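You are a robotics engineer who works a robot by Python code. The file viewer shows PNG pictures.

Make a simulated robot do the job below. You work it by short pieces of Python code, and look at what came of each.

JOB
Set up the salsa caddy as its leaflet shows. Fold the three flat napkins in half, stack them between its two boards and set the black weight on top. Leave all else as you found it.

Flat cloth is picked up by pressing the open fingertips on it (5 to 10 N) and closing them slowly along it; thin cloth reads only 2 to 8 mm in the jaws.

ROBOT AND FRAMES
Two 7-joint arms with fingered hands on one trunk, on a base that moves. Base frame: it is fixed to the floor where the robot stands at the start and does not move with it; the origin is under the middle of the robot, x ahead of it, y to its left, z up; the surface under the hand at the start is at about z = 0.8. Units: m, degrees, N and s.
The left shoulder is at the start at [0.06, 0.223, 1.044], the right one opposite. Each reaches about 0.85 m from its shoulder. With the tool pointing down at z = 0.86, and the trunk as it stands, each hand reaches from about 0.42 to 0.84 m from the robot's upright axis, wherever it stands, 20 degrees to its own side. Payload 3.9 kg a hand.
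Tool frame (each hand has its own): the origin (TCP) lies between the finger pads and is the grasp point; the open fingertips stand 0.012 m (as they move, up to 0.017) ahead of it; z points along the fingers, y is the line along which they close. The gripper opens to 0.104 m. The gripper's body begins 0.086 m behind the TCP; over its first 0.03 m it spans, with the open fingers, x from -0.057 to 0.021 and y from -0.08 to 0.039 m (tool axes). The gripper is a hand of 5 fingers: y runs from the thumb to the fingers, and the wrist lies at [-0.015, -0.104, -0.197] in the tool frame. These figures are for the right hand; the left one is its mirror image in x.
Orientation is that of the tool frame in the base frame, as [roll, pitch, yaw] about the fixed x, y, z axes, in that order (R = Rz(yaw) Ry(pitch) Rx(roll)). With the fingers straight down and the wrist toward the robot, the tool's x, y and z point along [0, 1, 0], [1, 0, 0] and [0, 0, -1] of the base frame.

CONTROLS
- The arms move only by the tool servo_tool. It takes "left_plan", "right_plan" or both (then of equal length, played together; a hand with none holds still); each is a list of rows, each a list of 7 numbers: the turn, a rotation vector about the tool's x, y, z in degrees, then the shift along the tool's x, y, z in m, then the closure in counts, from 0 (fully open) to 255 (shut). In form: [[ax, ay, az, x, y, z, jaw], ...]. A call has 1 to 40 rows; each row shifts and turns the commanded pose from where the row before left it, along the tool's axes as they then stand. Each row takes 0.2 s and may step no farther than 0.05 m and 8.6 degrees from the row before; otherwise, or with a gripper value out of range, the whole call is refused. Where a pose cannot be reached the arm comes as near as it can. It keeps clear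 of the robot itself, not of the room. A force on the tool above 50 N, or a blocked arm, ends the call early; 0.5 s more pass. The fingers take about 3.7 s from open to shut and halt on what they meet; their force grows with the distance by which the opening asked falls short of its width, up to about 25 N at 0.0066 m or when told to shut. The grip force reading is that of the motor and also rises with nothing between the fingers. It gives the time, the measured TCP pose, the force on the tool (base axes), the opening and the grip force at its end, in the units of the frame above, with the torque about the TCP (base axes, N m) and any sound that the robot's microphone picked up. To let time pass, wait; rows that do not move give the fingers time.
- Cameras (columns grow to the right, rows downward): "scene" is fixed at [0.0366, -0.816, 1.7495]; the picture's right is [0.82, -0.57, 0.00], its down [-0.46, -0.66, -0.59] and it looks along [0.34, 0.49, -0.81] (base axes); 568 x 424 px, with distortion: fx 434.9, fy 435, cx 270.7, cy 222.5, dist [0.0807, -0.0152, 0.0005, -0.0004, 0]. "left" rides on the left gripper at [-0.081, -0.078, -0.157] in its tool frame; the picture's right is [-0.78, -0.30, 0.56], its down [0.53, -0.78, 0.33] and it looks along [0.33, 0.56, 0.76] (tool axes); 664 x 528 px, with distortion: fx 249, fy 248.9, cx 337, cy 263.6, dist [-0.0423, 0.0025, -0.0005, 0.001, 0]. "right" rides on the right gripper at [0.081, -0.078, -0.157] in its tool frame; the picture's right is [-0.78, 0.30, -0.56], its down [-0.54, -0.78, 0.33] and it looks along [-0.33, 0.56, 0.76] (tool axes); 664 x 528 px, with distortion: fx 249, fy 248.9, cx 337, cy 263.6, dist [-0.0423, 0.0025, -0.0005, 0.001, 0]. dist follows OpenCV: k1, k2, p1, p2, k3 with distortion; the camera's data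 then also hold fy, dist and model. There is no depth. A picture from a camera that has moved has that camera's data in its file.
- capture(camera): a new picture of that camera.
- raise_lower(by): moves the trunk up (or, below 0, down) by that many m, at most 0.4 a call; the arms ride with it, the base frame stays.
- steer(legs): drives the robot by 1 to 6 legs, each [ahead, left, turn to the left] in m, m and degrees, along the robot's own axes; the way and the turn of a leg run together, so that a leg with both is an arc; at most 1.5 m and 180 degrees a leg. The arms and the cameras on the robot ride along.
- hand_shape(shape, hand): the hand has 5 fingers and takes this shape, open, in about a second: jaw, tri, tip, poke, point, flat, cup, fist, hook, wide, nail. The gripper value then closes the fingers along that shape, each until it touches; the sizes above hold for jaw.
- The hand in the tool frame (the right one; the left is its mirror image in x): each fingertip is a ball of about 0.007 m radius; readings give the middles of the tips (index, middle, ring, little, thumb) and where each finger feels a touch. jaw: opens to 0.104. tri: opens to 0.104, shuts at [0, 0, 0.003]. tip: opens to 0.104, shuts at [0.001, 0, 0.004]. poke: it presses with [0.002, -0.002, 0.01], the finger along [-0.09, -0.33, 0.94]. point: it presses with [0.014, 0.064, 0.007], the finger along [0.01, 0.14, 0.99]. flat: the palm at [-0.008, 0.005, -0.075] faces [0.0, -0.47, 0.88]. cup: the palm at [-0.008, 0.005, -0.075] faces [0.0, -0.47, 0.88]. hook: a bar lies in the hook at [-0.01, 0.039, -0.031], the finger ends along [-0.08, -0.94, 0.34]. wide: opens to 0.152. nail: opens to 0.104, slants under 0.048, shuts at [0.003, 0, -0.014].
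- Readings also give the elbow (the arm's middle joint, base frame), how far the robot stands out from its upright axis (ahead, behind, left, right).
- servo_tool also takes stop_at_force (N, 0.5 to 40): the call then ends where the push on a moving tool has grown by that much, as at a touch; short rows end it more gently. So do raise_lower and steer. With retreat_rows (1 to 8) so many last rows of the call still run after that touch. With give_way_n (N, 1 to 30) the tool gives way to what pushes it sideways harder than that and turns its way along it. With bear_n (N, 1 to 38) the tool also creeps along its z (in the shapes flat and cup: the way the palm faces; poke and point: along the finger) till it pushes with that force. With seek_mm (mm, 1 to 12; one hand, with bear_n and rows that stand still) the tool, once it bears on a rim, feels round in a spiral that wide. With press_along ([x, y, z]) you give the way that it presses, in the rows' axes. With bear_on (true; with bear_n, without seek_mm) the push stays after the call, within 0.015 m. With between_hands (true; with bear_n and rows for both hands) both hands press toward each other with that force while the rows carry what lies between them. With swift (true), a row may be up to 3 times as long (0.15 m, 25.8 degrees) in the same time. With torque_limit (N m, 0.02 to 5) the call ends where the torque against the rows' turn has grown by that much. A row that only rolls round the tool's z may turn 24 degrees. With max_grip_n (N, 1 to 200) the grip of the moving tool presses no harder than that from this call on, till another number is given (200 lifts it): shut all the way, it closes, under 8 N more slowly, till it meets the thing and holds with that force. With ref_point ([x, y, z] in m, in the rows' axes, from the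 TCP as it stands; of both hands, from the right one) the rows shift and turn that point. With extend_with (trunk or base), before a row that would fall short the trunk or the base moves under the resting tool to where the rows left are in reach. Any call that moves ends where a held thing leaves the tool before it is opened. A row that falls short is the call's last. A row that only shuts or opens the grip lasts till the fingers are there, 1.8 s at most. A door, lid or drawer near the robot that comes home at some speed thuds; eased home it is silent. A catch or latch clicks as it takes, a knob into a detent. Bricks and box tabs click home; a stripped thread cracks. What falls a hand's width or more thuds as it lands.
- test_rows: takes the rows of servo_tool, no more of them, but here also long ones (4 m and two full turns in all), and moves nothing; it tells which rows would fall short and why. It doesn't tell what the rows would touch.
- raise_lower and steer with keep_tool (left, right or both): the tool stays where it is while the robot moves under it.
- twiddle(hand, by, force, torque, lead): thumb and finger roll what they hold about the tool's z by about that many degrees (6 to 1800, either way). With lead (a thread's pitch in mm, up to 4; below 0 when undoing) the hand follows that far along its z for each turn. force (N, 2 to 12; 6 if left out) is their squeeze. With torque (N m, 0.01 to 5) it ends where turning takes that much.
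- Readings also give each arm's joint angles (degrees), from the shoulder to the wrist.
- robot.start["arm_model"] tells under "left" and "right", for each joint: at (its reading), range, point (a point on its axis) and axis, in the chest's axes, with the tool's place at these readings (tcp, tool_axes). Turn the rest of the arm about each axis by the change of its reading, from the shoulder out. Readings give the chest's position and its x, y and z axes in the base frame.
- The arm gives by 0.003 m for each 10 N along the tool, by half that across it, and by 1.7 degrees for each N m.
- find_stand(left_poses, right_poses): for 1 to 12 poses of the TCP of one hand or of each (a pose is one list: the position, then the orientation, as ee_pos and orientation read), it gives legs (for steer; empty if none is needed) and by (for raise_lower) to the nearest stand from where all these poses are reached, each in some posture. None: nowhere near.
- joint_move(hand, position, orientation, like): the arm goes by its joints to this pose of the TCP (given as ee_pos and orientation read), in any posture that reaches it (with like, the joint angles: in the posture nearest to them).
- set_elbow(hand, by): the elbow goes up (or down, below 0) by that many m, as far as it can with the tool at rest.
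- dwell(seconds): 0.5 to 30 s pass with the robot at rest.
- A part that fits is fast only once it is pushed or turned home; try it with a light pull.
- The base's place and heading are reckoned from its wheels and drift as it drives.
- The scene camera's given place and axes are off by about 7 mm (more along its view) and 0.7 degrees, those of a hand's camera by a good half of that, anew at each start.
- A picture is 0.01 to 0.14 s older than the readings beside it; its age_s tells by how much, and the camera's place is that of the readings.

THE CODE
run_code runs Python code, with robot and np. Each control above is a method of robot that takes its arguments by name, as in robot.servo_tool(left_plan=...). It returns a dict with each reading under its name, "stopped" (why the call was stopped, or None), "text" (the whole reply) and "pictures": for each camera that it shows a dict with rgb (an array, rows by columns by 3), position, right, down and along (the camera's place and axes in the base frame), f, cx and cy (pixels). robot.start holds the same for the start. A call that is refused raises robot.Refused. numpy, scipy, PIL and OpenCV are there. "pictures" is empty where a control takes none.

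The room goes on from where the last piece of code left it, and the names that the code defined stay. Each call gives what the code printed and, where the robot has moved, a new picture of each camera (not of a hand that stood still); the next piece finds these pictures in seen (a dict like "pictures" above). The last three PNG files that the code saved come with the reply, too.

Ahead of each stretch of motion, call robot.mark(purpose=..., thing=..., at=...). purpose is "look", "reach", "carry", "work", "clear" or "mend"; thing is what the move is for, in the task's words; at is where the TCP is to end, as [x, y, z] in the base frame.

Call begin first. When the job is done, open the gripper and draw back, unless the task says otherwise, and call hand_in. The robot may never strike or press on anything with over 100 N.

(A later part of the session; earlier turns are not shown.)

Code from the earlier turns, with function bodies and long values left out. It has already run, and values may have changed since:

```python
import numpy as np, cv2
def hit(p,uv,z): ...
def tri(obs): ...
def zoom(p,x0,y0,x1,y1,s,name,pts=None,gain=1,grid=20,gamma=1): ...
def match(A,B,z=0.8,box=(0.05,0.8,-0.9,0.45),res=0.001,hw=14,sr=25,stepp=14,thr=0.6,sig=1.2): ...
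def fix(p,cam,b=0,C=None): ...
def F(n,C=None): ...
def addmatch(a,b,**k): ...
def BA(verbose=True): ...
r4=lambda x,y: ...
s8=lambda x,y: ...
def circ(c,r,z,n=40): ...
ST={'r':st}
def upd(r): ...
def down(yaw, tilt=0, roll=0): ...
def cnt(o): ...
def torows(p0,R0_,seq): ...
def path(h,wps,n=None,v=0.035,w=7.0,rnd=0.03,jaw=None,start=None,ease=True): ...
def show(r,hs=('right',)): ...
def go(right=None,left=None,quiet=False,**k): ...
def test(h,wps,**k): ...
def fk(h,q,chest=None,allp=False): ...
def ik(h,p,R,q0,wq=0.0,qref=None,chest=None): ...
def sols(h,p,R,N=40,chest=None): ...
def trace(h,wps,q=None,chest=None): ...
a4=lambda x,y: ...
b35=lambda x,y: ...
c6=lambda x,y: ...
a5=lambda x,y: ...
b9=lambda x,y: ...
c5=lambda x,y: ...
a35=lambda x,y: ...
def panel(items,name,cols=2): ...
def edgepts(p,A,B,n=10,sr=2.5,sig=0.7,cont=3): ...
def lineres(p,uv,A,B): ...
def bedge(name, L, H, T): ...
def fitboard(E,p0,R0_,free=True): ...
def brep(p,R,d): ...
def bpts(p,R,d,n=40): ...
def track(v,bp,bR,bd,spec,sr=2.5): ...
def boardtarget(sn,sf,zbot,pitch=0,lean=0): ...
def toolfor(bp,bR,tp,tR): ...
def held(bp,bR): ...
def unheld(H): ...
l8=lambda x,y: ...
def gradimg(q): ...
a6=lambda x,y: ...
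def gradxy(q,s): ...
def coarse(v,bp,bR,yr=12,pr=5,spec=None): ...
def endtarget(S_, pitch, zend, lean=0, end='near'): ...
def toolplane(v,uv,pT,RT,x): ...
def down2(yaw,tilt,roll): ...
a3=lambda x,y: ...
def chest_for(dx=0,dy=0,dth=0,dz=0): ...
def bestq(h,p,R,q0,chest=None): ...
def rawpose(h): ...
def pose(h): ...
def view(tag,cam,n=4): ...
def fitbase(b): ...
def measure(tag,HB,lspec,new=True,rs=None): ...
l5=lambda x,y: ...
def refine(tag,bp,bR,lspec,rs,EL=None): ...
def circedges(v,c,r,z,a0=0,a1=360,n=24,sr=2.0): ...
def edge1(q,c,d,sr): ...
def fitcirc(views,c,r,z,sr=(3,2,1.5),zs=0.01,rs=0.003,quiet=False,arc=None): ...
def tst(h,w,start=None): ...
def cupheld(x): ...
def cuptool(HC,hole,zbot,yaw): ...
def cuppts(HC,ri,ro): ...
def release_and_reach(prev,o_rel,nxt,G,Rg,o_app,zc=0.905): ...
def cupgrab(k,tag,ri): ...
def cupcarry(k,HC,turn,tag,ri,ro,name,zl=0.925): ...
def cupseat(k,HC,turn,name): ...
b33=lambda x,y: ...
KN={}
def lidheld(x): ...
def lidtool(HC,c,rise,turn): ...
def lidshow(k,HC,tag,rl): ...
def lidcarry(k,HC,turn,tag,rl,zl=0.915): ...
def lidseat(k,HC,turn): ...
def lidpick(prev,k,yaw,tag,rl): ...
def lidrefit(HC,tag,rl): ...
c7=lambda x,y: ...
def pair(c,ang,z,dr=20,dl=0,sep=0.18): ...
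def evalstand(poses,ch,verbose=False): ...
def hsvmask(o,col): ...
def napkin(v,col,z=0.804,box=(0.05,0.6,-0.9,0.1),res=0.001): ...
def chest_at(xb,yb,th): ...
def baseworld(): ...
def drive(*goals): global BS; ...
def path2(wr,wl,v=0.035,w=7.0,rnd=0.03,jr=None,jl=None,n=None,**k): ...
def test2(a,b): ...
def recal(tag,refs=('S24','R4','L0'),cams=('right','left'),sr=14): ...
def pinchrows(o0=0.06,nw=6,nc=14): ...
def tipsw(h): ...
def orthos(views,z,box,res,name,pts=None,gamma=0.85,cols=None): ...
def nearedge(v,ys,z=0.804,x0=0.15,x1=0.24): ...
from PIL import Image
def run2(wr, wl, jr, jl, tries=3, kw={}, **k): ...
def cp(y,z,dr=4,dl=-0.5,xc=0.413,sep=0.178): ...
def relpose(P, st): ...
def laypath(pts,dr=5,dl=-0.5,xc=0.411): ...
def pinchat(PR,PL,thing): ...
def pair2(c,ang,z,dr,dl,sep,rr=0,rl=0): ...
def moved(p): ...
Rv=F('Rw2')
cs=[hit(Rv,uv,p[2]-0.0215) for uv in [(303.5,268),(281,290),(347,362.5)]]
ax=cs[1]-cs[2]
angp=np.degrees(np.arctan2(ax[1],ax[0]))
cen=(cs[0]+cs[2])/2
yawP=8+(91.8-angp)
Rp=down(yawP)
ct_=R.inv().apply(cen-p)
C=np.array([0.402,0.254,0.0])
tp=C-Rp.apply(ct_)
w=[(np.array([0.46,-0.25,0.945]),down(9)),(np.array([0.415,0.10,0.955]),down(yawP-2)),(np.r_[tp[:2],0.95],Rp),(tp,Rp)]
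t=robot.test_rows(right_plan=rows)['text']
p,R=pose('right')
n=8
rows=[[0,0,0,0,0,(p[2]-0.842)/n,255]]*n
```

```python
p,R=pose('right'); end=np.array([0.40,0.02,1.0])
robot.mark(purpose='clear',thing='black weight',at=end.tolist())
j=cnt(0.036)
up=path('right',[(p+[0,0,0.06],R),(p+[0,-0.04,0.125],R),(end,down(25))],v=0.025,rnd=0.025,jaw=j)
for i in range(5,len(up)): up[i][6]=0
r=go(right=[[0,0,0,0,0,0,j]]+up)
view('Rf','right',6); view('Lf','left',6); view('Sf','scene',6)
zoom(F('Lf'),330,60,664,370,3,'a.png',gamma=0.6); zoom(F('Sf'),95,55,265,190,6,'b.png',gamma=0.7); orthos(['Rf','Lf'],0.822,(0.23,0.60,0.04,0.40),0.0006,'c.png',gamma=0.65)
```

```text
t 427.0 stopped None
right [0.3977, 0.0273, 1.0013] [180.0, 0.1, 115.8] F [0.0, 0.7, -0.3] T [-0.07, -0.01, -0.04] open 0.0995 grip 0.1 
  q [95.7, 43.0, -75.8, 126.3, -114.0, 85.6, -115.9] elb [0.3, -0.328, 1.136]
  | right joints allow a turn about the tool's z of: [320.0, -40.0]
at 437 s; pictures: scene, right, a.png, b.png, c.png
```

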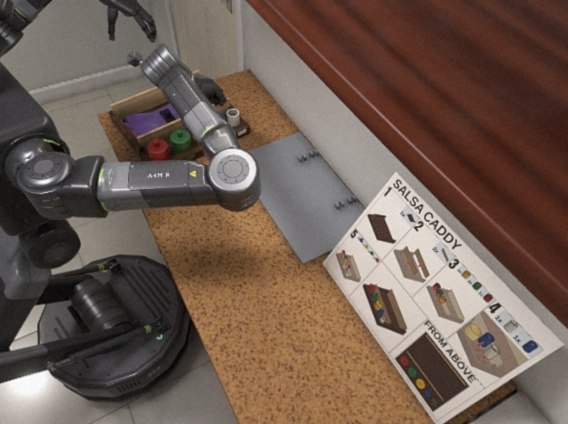

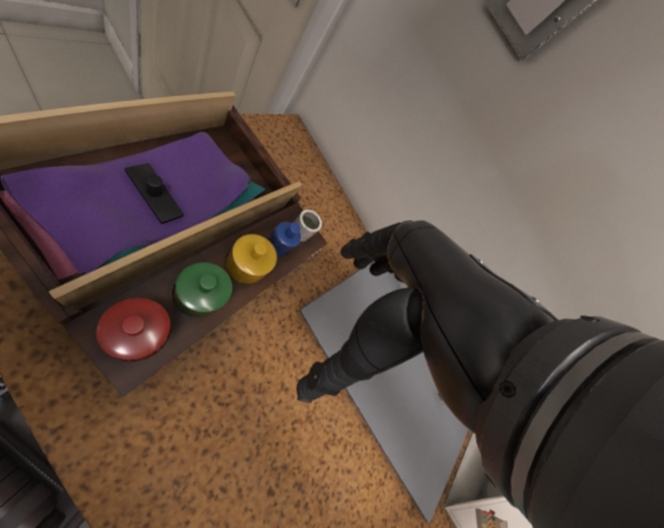

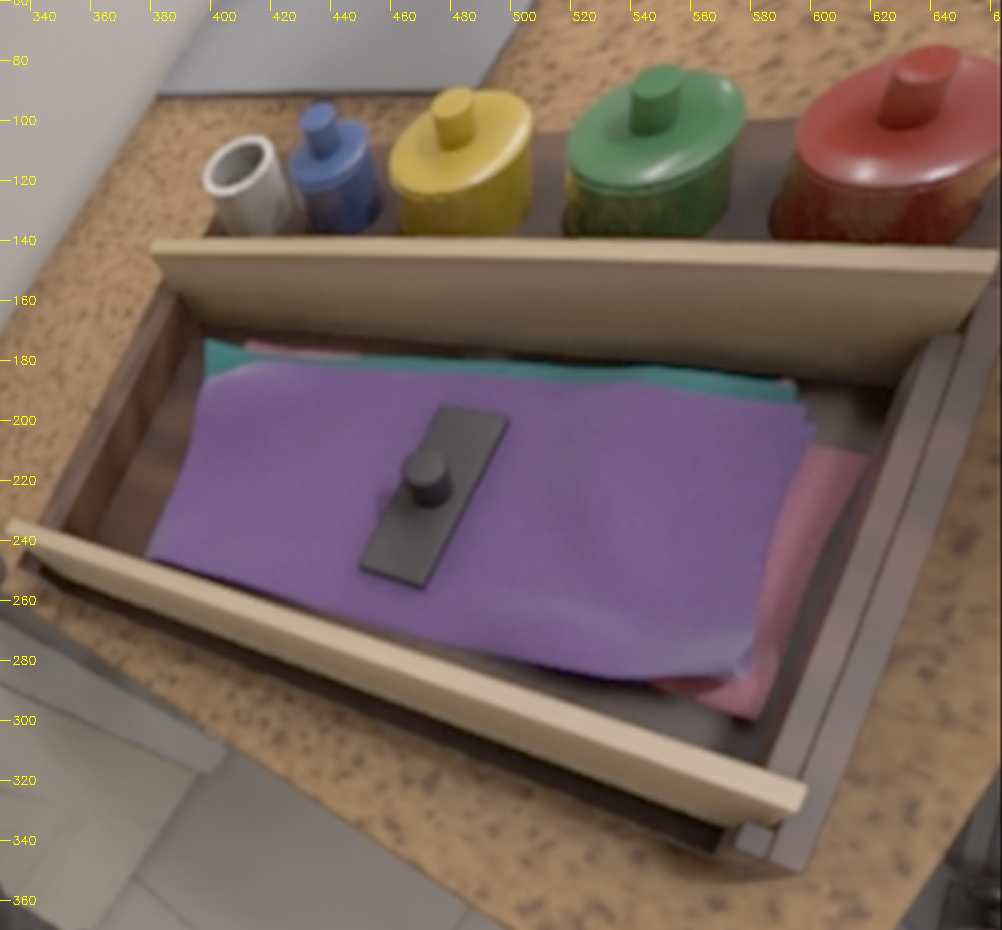

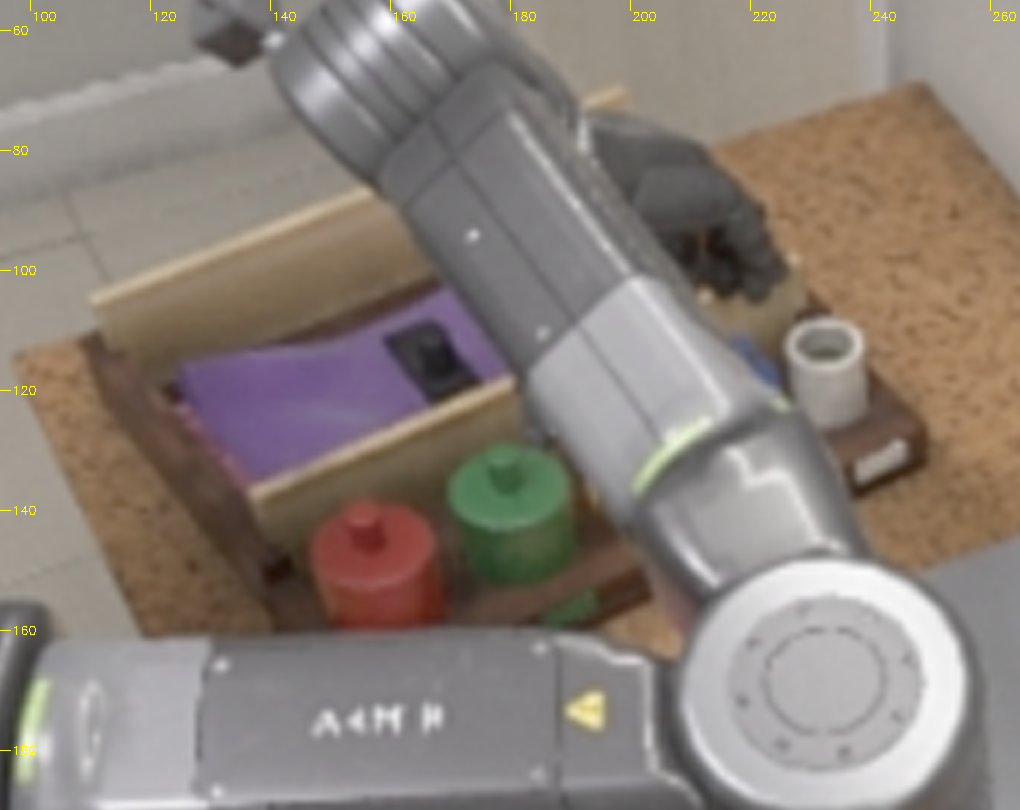

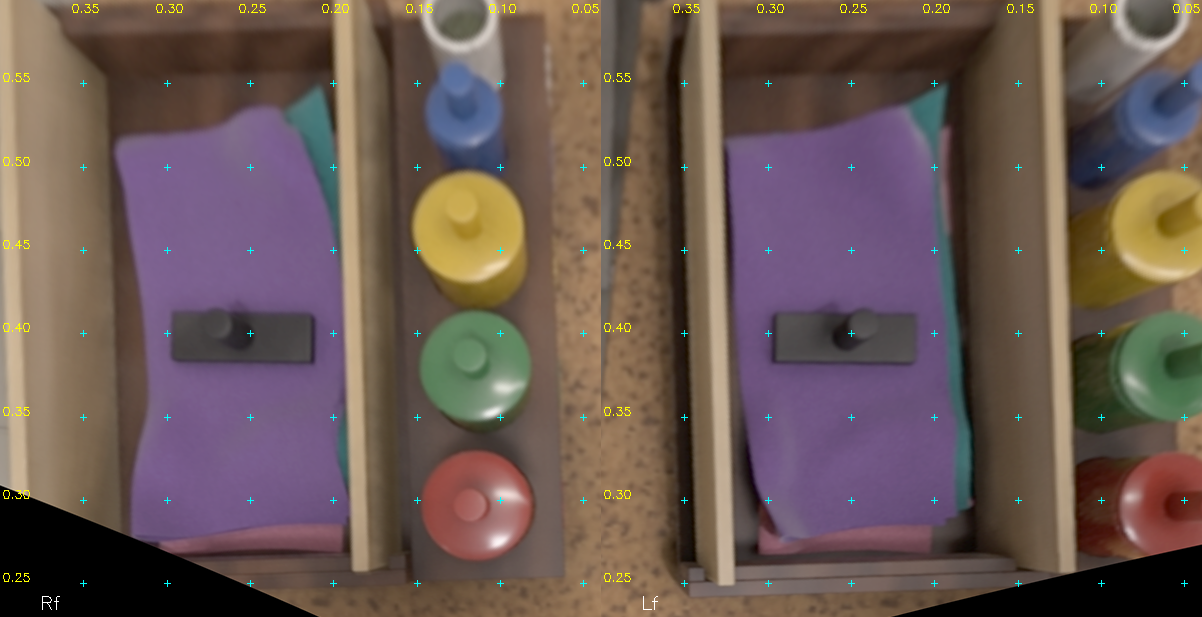

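```python
zoom(F('Rf'),0,80,340,400,3,'a.png',gamma=0.6); zoom(F('Rf'),170,110,330,270,6,'b.png',gamma=0.55)
s0=robot.start['pictures']['scene']['rgb']; s1=F('Sf')['rgb']
Image.fromarray(cv2.resize(np.concatenate([np.asarray(s0,np.uint8),np.clip(s1,0,255).astype(np.uint8)],1),None,fx=1.3,fy=1.3,interpolation=cv2.INTER_CUBIC)).save('c.png')
Rv=F('Rf'); Lv=F('Lf')
for nm,a_,b_ in [('red knob',(133,323),(638,82)),('green knob',(207,281),(551,86)),('yellow knob',(257,251),(482,93)),('weight knob',(153,181),(471,216))]:
    print(nm,tri([(Rv,a_),(Lv,b_)]))
print({k:np.round(v,4).tolist() for k,v in KN.items()})
print(ST['r']['left_opening'],ST['r']['right_opening'],pose('left')[0],pose('right')[0])
```

```text
red knob (array([0.2966, 0.108 , 0.892 ]), [array([-0.5,  0.2]), array([-0.5, -0. ])])
green knob (array([0.3663, 0.1077, 0.8933]), [array([-0.7,  0.4]), array([-0.7, -0.2])])
yellow knob (array([0.4358, 0.1102, 0.8919]), [array([ 1.3, -1. ]), array([1.5, 0.4])])
weight knob (array([0.397 , 0.2551, 0.8471]), [array([ 0.2, -0.1]), array([0.3, 0.1])])
{'red': [0.5136, -0.0363, 0.0076, 0.8393], 'yellow': [0.5044, -0.116, 0.0076, 0.84], 'green': [0.4957, -0.195, 0.0076, 0.8396], 'blue': [0.4885, -0.2598, 0.0076, 0.8398], 'weight': [0.4787, -0.3494, 0.0087, 0.8417]}
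0.0958 0.0995 [0.4005 0.422  0.9985] [0.4008 0.0205 1.0013]
at 437 s; pictures: a.png, b.png, c.png
```

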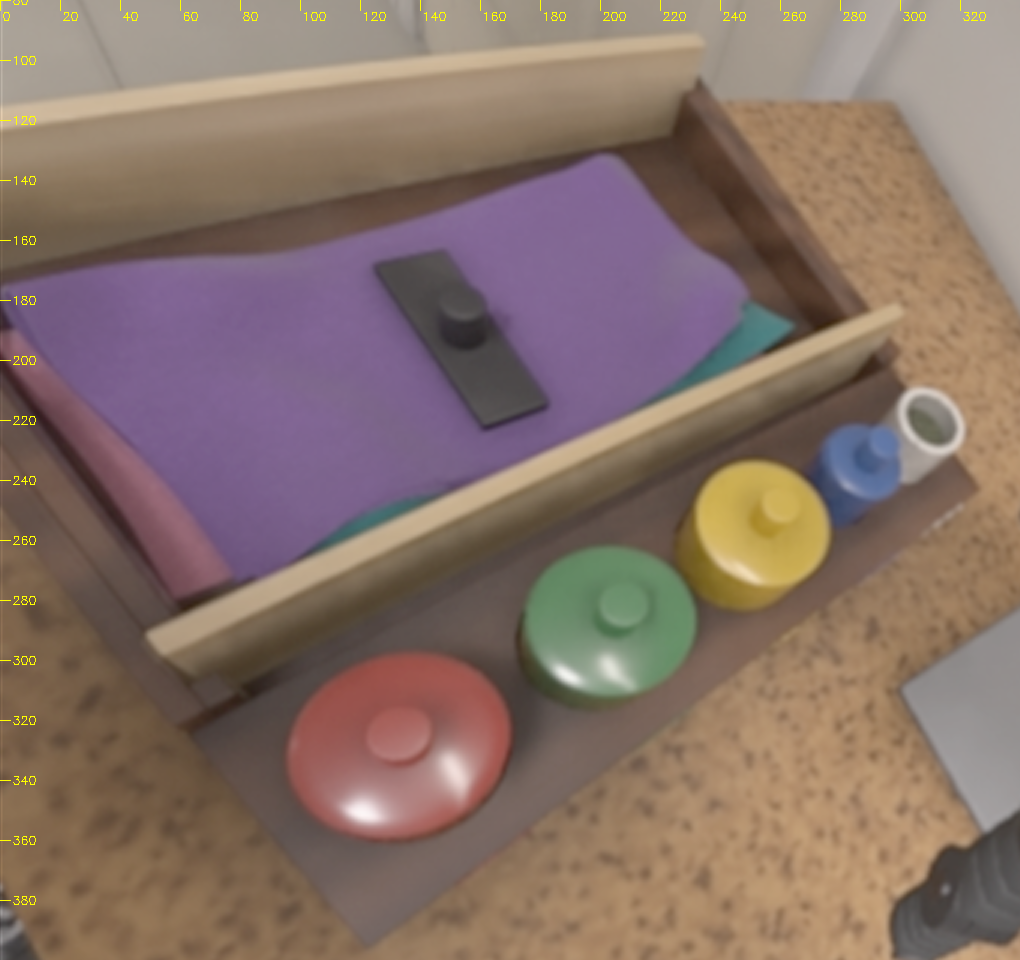

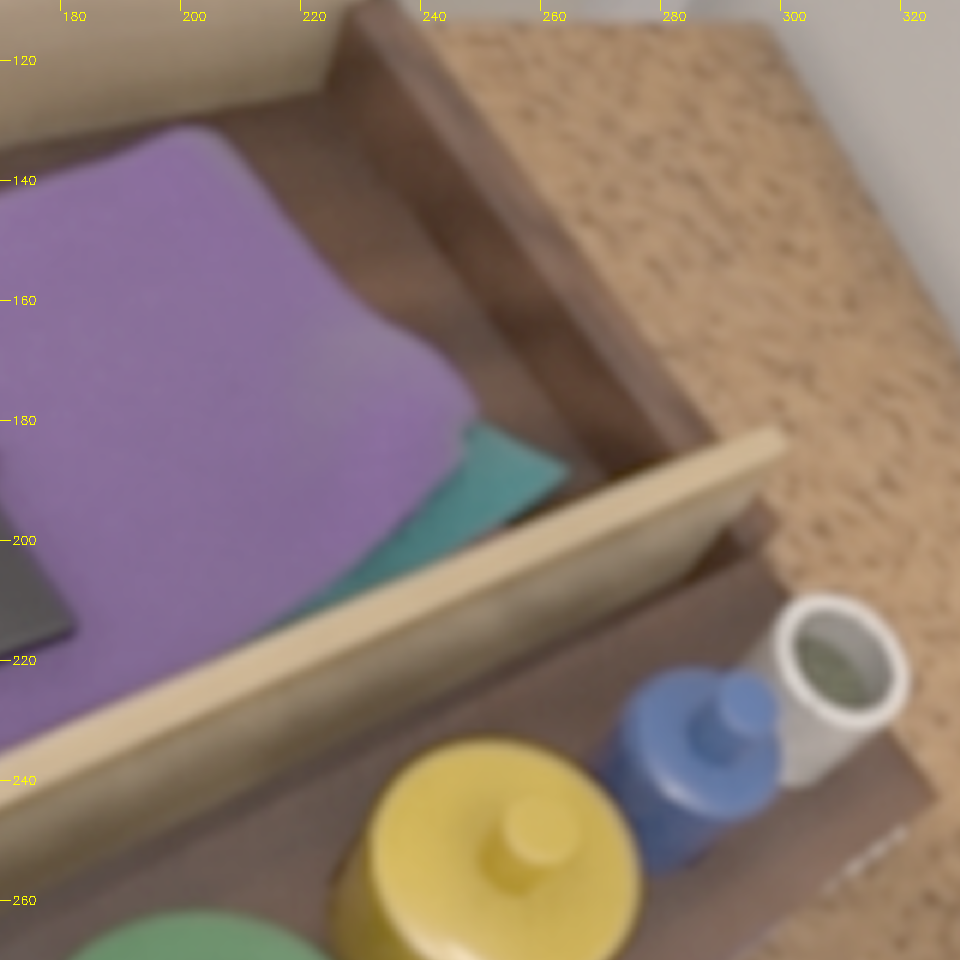

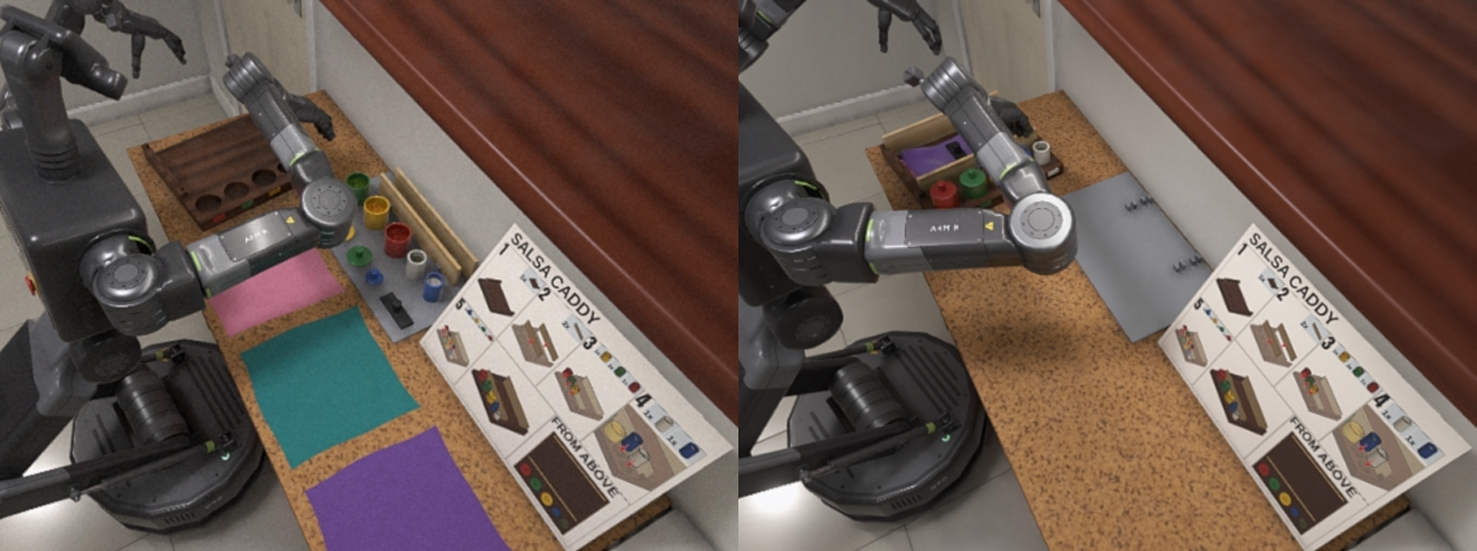

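Request:
hand_in()

```text
Handed in.
```

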